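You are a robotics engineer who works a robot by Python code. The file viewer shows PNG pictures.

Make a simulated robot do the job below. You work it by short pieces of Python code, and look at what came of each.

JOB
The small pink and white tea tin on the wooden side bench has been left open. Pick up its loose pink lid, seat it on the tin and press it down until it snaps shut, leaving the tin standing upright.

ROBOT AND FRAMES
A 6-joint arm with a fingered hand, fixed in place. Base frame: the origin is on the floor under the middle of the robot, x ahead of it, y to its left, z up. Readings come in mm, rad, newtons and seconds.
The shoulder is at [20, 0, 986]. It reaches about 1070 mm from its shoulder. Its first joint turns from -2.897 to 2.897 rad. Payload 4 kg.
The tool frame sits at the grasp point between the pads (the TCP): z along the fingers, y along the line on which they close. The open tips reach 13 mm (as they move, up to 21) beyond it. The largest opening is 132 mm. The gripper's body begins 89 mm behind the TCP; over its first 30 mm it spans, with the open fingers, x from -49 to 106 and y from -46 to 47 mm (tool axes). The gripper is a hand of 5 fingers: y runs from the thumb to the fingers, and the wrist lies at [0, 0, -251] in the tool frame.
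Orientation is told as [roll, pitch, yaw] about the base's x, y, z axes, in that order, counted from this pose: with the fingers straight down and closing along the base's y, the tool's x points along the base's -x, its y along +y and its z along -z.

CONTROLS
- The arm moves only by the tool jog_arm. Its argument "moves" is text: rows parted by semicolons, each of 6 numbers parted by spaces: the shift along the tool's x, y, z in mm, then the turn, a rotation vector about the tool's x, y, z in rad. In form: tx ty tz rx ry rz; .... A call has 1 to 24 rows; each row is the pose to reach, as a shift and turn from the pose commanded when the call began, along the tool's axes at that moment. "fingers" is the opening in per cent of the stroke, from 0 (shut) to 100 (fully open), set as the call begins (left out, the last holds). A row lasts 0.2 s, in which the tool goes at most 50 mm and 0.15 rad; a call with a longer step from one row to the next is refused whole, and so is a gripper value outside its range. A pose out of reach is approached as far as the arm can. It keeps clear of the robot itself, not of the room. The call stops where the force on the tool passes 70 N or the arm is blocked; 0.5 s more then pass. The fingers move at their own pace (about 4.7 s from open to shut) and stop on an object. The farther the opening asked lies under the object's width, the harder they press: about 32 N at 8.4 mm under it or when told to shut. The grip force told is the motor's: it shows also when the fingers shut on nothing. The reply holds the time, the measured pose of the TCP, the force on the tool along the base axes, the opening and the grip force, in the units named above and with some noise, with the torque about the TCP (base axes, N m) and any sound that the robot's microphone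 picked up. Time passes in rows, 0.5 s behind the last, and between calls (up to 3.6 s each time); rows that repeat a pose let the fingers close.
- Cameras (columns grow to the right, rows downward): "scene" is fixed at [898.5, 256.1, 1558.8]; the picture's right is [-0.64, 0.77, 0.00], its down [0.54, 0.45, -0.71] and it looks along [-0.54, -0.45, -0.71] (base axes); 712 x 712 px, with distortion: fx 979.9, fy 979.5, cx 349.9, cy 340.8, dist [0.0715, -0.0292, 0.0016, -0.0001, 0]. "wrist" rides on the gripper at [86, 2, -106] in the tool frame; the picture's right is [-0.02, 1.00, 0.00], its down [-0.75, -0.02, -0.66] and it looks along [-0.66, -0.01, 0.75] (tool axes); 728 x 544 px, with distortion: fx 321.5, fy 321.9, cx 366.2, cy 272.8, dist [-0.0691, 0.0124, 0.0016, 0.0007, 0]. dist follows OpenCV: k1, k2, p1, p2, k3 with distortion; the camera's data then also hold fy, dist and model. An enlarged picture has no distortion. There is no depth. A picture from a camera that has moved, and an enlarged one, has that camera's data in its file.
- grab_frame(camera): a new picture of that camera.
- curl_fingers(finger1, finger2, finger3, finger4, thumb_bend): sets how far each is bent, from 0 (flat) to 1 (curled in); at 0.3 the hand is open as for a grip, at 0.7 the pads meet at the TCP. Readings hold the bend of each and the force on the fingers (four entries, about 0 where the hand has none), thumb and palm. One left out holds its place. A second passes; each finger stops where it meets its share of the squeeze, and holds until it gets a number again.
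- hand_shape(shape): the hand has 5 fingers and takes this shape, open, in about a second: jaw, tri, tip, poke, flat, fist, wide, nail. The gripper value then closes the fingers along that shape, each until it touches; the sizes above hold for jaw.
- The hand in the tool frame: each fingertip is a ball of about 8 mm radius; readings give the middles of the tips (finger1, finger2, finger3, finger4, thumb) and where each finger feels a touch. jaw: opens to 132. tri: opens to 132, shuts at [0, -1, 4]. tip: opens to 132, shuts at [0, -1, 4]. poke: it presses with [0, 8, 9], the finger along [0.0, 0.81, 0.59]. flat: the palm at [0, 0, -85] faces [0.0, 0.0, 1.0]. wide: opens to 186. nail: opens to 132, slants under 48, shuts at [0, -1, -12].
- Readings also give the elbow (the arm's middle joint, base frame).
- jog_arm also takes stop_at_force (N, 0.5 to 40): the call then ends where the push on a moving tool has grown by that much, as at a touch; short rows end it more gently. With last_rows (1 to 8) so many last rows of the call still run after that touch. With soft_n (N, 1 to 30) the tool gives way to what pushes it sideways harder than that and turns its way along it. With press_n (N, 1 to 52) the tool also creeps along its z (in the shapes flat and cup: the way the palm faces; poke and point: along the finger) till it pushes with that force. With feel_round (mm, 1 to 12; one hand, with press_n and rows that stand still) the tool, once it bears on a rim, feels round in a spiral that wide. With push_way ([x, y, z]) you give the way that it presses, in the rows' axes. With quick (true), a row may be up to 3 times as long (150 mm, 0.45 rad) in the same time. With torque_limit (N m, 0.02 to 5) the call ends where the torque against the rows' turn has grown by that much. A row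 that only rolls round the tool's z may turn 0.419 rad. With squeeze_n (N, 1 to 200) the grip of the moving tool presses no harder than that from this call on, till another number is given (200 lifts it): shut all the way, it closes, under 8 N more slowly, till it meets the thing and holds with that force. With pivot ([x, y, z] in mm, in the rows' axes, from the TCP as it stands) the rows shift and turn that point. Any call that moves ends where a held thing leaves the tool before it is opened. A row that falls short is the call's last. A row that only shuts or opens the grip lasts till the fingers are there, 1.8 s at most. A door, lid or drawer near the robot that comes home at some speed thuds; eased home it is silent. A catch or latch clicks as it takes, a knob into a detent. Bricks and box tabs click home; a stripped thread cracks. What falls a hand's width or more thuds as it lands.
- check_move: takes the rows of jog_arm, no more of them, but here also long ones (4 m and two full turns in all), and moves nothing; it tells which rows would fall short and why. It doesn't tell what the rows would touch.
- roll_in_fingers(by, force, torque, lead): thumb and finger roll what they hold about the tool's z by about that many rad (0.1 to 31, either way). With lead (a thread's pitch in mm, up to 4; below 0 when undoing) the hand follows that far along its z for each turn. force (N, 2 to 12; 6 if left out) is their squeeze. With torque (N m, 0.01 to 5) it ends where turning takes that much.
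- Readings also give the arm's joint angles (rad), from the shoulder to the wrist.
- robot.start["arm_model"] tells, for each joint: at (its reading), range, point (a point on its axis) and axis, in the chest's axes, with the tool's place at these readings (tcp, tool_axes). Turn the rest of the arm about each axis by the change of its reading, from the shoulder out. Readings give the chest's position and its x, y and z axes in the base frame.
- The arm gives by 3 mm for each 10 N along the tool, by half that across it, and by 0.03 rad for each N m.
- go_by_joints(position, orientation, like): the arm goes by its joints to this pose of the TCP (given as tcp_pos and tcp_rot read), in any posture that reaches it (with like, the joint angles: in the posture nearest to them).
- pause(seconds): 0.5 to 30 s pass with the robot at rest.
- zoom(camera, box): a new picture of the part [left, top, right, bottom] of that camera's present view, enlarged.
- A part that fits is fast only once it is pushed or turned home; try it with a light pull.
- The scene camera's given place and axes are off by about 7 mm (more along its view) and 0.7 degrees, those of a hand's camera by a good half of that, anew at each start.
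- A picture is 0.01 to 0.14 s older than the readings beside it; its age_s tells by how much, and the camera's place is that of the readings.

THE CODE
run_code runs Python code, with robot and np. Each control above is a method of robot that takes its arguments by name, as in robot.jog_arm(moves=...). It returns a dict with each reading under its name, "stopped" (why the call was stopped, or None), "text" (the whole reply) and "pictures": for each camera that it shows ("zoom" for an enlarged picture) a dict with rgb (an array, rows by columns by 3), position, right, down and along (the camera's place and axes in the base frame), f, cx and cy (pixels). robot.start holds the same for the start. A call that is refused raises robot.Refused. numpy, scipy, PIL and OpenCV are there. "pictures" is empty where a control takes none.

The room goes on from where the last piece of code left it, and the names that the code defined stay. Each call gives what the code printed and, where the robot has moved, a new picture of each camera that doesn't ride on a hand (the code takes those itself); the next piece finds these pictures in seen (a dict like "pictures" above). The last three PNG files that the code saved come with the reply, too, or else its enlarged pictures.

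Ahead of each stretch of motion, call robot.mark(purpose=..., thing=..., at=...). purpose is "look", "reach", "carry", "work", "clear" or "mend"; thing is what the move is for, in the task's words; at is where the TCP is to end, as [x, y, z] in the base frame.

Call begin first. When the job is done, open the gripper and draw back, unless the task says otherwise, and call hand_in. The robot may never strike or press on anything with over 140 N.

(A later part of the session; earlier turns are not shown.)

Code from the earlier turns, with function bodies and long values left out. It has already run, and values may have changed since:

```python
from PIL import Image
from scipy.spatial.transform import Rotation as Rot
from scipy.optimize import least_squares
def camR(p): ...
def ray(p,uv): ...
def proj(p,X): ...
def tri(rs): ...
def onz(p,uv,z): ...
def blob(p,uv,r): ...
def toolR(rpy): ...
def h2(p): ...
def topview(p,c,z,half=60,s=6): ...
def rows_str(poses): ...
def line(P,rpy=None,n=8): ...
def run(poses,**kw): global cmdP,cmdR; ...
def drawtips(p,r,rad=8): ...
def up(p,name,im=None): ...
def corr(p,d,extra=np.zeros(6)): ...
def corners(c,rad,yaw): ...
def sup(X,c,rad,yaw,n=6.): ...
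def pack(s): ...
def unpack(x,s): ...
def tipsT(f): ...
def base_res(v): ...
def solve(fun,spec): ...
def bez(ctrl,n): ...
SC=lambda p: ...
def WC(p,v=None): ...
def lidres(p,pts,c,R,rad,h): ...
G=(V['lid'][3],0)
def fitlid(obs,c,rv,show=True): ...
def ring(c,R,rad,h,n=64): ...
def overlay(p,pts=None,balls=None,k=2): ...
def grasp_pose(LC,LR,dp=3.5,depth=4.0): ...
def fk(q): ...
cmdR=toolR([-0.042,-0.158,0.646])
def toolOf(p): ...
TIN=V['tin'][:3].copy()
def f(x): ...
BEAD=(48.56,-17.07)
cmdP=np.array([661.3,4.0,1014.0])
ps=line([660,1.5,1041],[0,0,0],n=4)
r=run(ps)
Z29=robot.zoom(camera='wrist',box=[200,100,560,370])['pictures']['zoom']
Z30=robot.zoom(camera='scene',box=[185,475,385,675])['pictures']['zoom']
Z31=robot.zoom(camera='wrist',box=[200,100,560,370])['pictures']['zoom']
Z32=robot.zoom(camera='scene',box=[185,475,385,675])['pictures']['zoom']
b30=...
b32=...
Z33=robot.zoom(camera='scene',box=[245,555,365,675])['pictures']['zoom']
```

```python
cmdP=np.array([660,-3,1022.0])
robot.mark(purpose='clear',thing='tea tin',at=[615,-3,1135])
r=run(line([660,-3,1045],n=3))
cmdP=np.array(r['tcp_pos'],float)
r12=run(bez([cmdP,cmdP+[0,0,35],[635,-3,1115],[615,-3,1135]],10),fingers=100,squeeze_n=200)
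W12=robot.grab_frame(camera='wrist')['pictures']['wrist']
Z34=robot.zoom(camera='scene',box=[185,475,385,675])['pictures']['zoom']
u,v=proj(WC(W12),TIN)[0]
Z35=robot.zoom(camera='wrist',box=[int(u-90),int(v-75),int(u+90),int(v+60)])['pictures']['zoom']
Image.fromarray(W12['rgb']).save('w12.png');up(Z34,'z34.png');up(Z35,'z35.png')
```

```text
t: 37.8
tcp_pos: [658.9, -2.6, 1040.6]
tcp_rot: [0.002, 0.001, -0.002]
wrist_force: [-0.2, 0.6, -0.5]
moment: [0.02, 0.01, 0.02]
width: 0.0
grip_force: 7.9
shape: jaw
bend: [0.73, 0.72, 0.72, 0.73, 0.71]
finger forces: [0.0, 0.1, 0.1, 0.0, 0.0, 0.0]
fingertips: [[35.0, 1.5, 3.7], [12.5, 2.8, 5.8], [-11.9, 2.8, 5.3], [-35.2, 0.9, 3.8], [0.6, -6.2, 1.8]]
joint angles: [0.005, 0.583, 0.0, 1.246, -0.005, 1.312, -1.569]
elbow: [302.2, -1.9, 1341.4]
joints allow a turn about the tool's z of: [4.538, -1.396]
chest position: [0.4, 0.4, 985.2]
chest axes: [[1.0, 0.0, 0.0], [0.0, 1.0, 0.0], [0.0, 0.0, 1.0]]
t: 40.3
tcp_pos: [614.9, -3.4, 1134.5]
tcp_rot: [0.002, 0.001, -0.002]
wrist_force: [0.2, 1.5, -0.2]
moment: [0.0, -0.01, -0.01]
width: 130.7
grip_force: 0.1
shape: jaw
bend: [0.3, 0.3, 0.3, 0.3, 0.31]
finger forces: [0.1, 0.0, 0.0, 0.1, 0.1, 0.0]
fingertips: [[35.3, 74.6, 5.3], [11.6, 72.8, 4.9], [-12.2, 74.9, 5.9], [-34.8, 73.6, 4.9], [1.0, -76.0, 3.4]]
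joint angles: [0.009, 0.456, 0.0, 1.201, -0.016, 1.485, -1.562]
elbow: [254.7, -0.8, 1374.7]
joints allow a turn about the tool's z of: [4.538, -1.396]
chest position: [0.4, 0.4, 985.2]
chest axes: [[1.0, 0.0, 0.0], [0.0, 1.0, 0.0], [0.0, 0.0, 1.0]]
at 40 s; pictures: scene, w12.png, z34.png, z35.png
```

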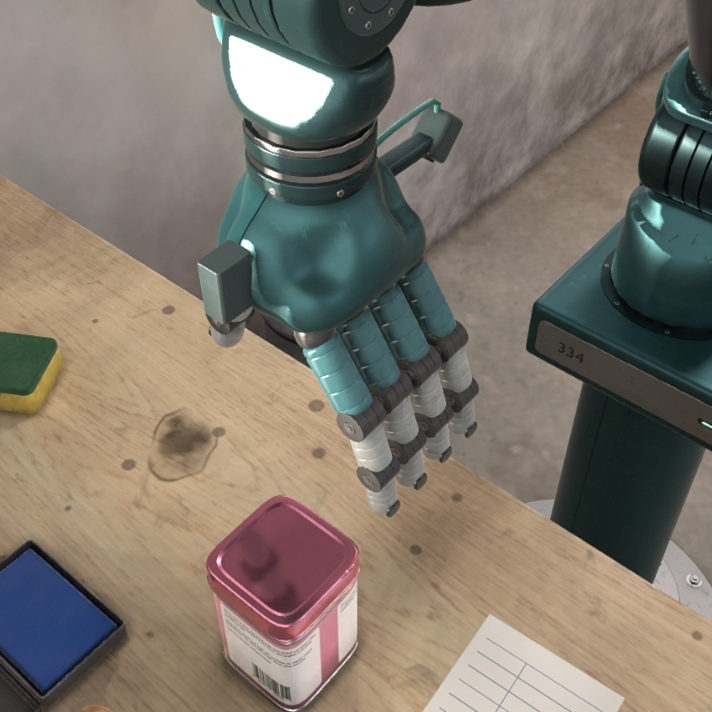

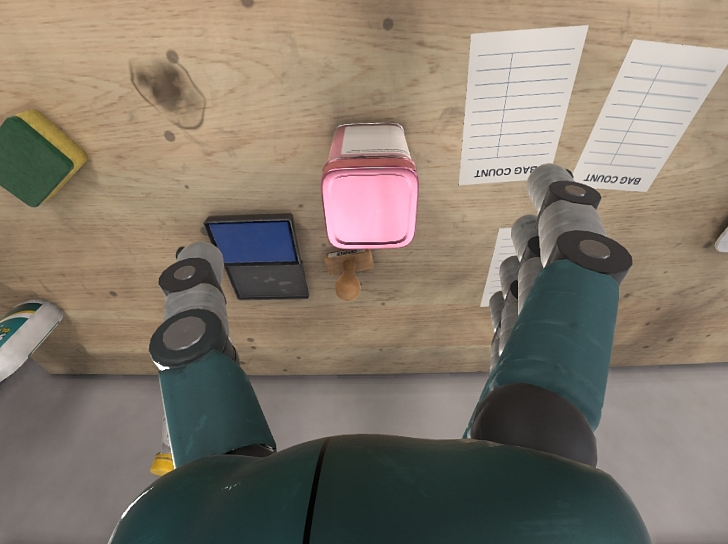

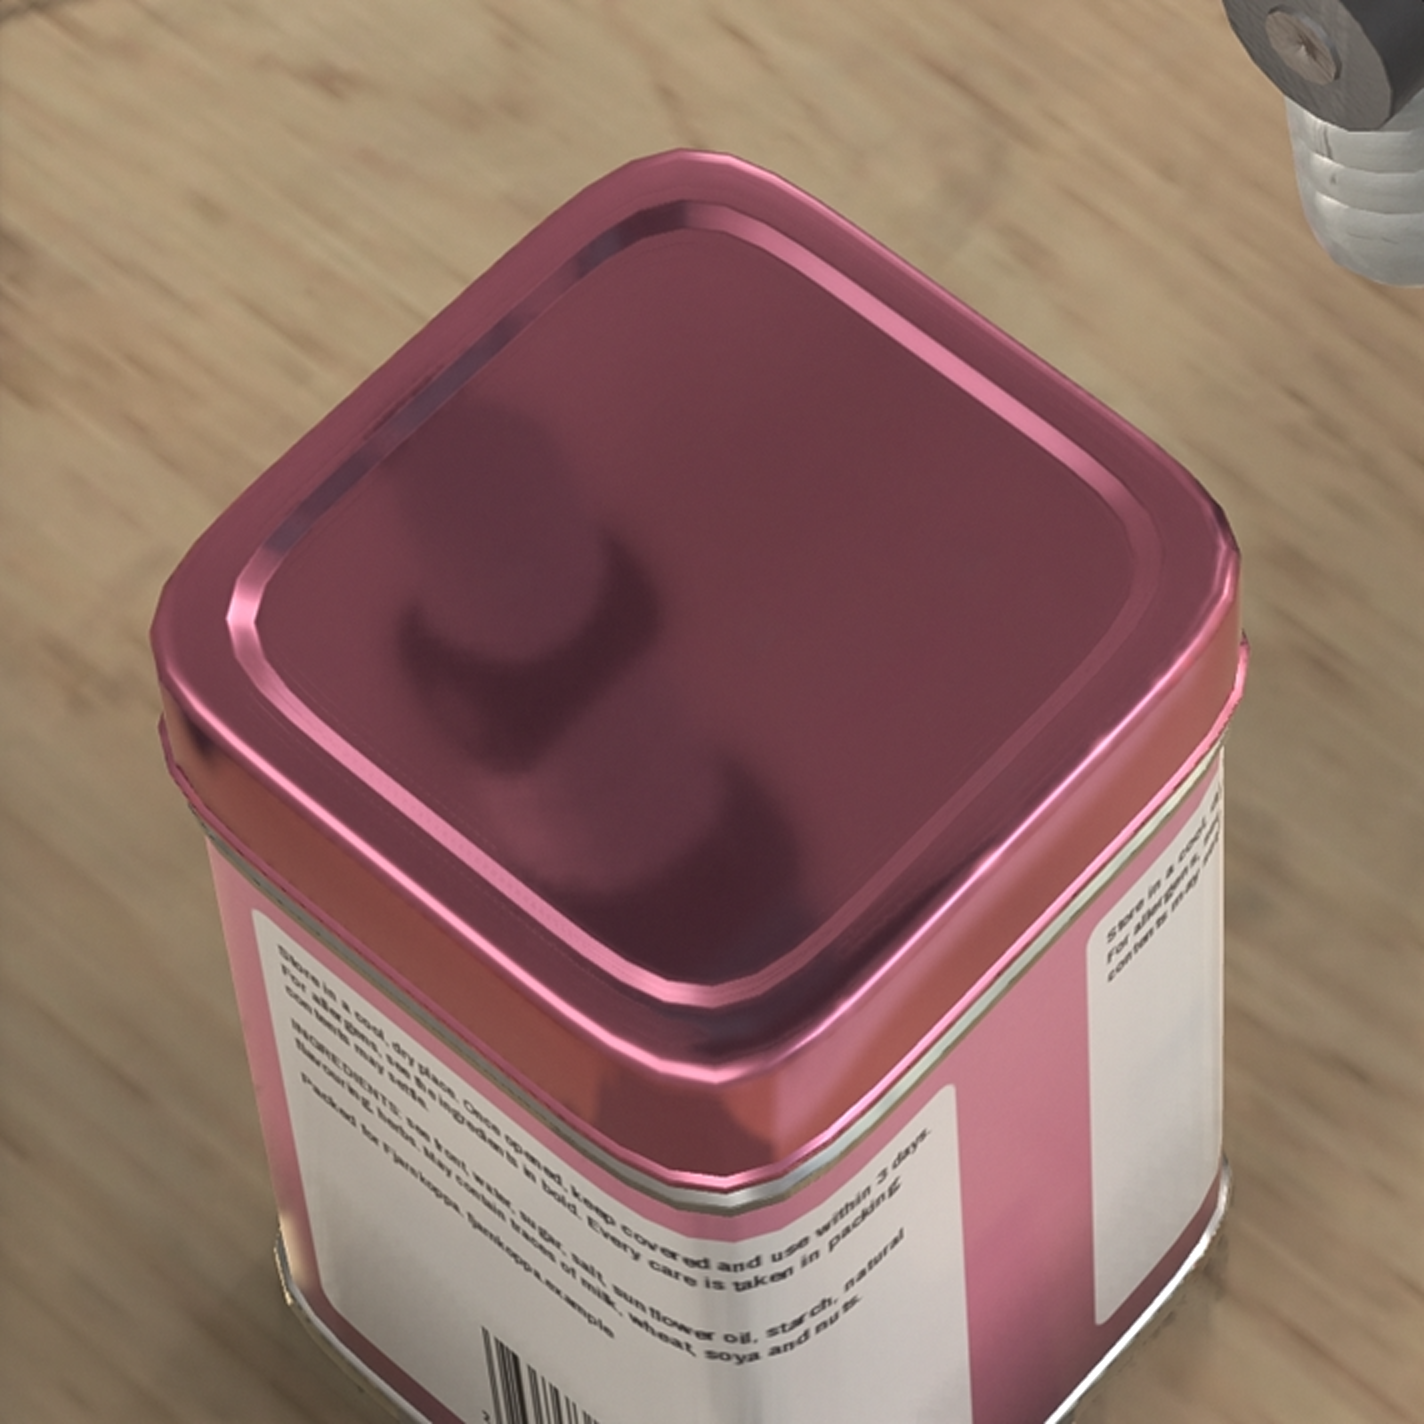

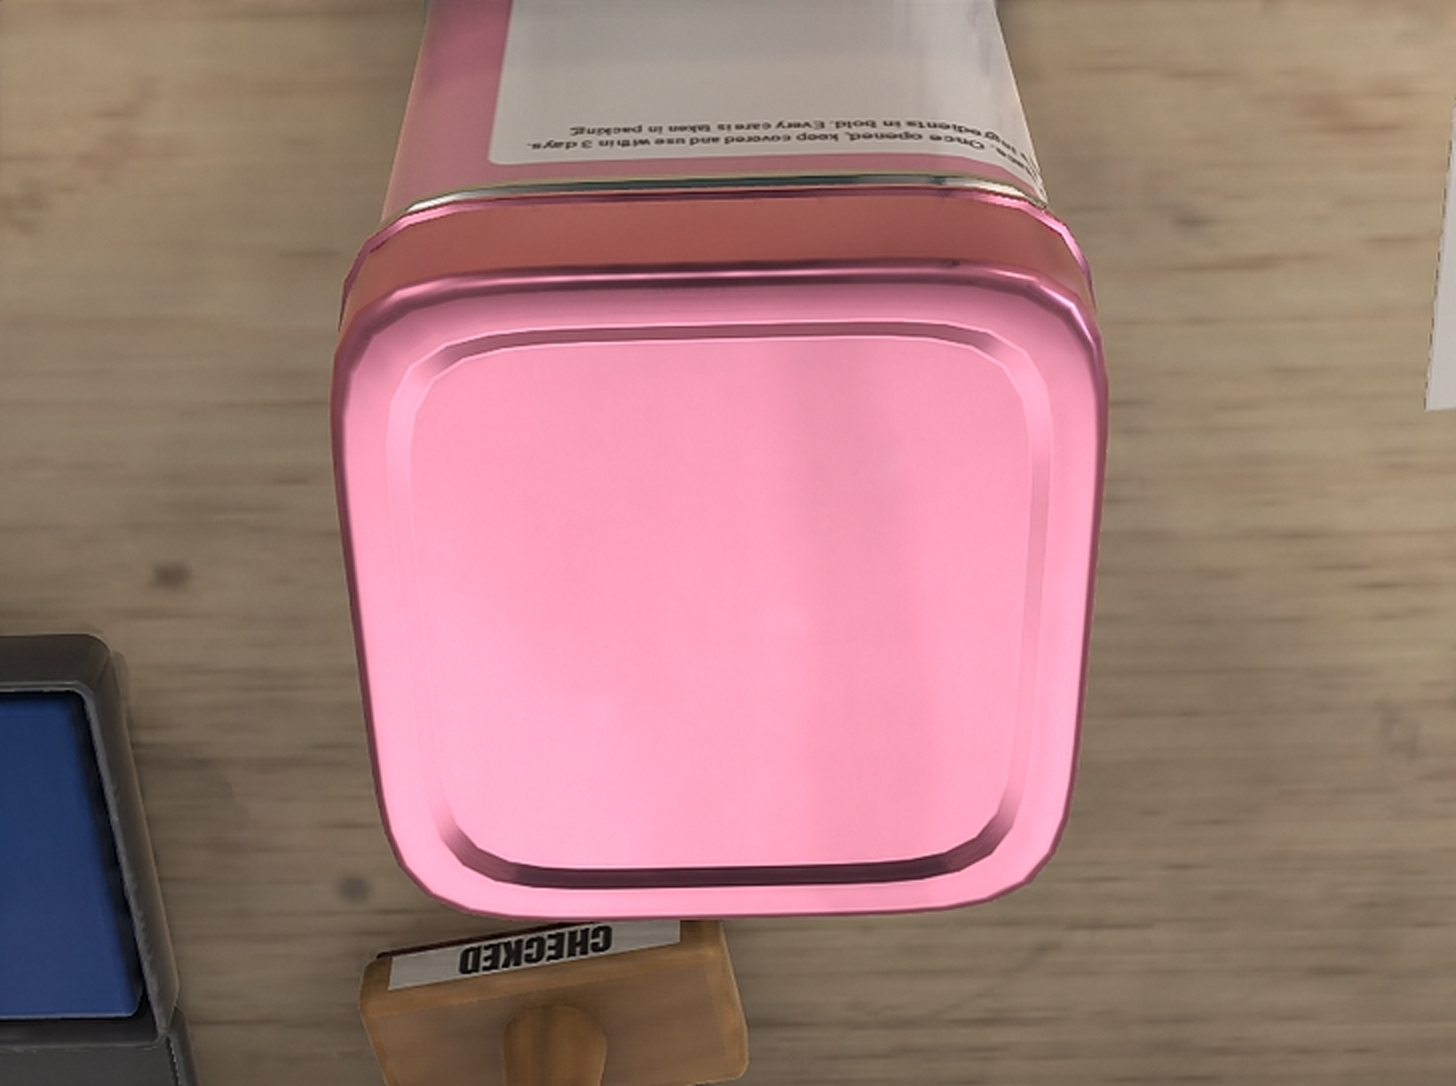

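```python
g34=h2([(226,618),(236,579),(267,536),(430,383),(590,246),(636,215),(684,201),(730,205),(779,228),(940,340),(1100,456),(1140,496),(1159,536),(1153,582),(1120,630),(950,812),(820,952),(769,992),(716,1007),(662,1002),(605,975),(440,838),(287,711),(242,660)])
g35=h2([(412,370),(450,342),(510,329),(715,323),(920,322),(982,330),(1023,355),(1046,440),(1040,650),(1020,800),(987,857),(900,880),(720,885),(535,887),(458,870),(425,815),(386,460)])
c,R=fitlid([(SC(Z34),g34,G),(WC(Z35),g35,G)],TIN+[0,0,4],[0,0,0]);print(c-TIN)
c,R=fitlid([(SC(Z34),g34,G)],TIN+[0,0,4],[0,0,0]);print(c-TIN)
```

```text
c [ 659.685   -0.102 1013.612] rpy deg [ 0.191  0.199 -0.163] n [ 0.003 -0.003  1.   ] sd [0.047 0.057 0.083 0.003 0.003 0.003] res [-0.211 -0.206 -0.23  -0.324 -0.708 -0.51  -0.306  0.064  0.187  0.307  0.494  0.364  0.121 -0.129 -0.448 -0.227  0.497  0.593  0.233  0.247  0.371
 -0.254 -0.364 -0.394 -0.085  0.07   0.137  0.    -0.149 -0.12  -0.304 -0.678 -0.014 -0.356  0.001  0.048  0.038  0.266  0.944  0.769  0.377]
[-0.334 -0.904  2.125]
c [ 659.015   -0.477 1012.253] rpy deg [ 0.619  1.077 -0.431] n [ 0.019 -0.011  1.   ] sd [0.475 0.517 1.094 0.005 0.005 0.004] res [ 0.133  0.267  0.307  0.166 -0.333 -0.26  -0.257 -0.063 -0.038  0.067  0.277  0.171 -0.026 -0.219 -0.511 -0.316  0.383  0.469  0.105  0.138  0.293
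 -0.273 -0.315 -0.217]
[-1.005 -1.279  0.766]
at 40 s; pictures: none, as the robot has not moved
```

Request:
hand_in()

```text
Handed in.
```

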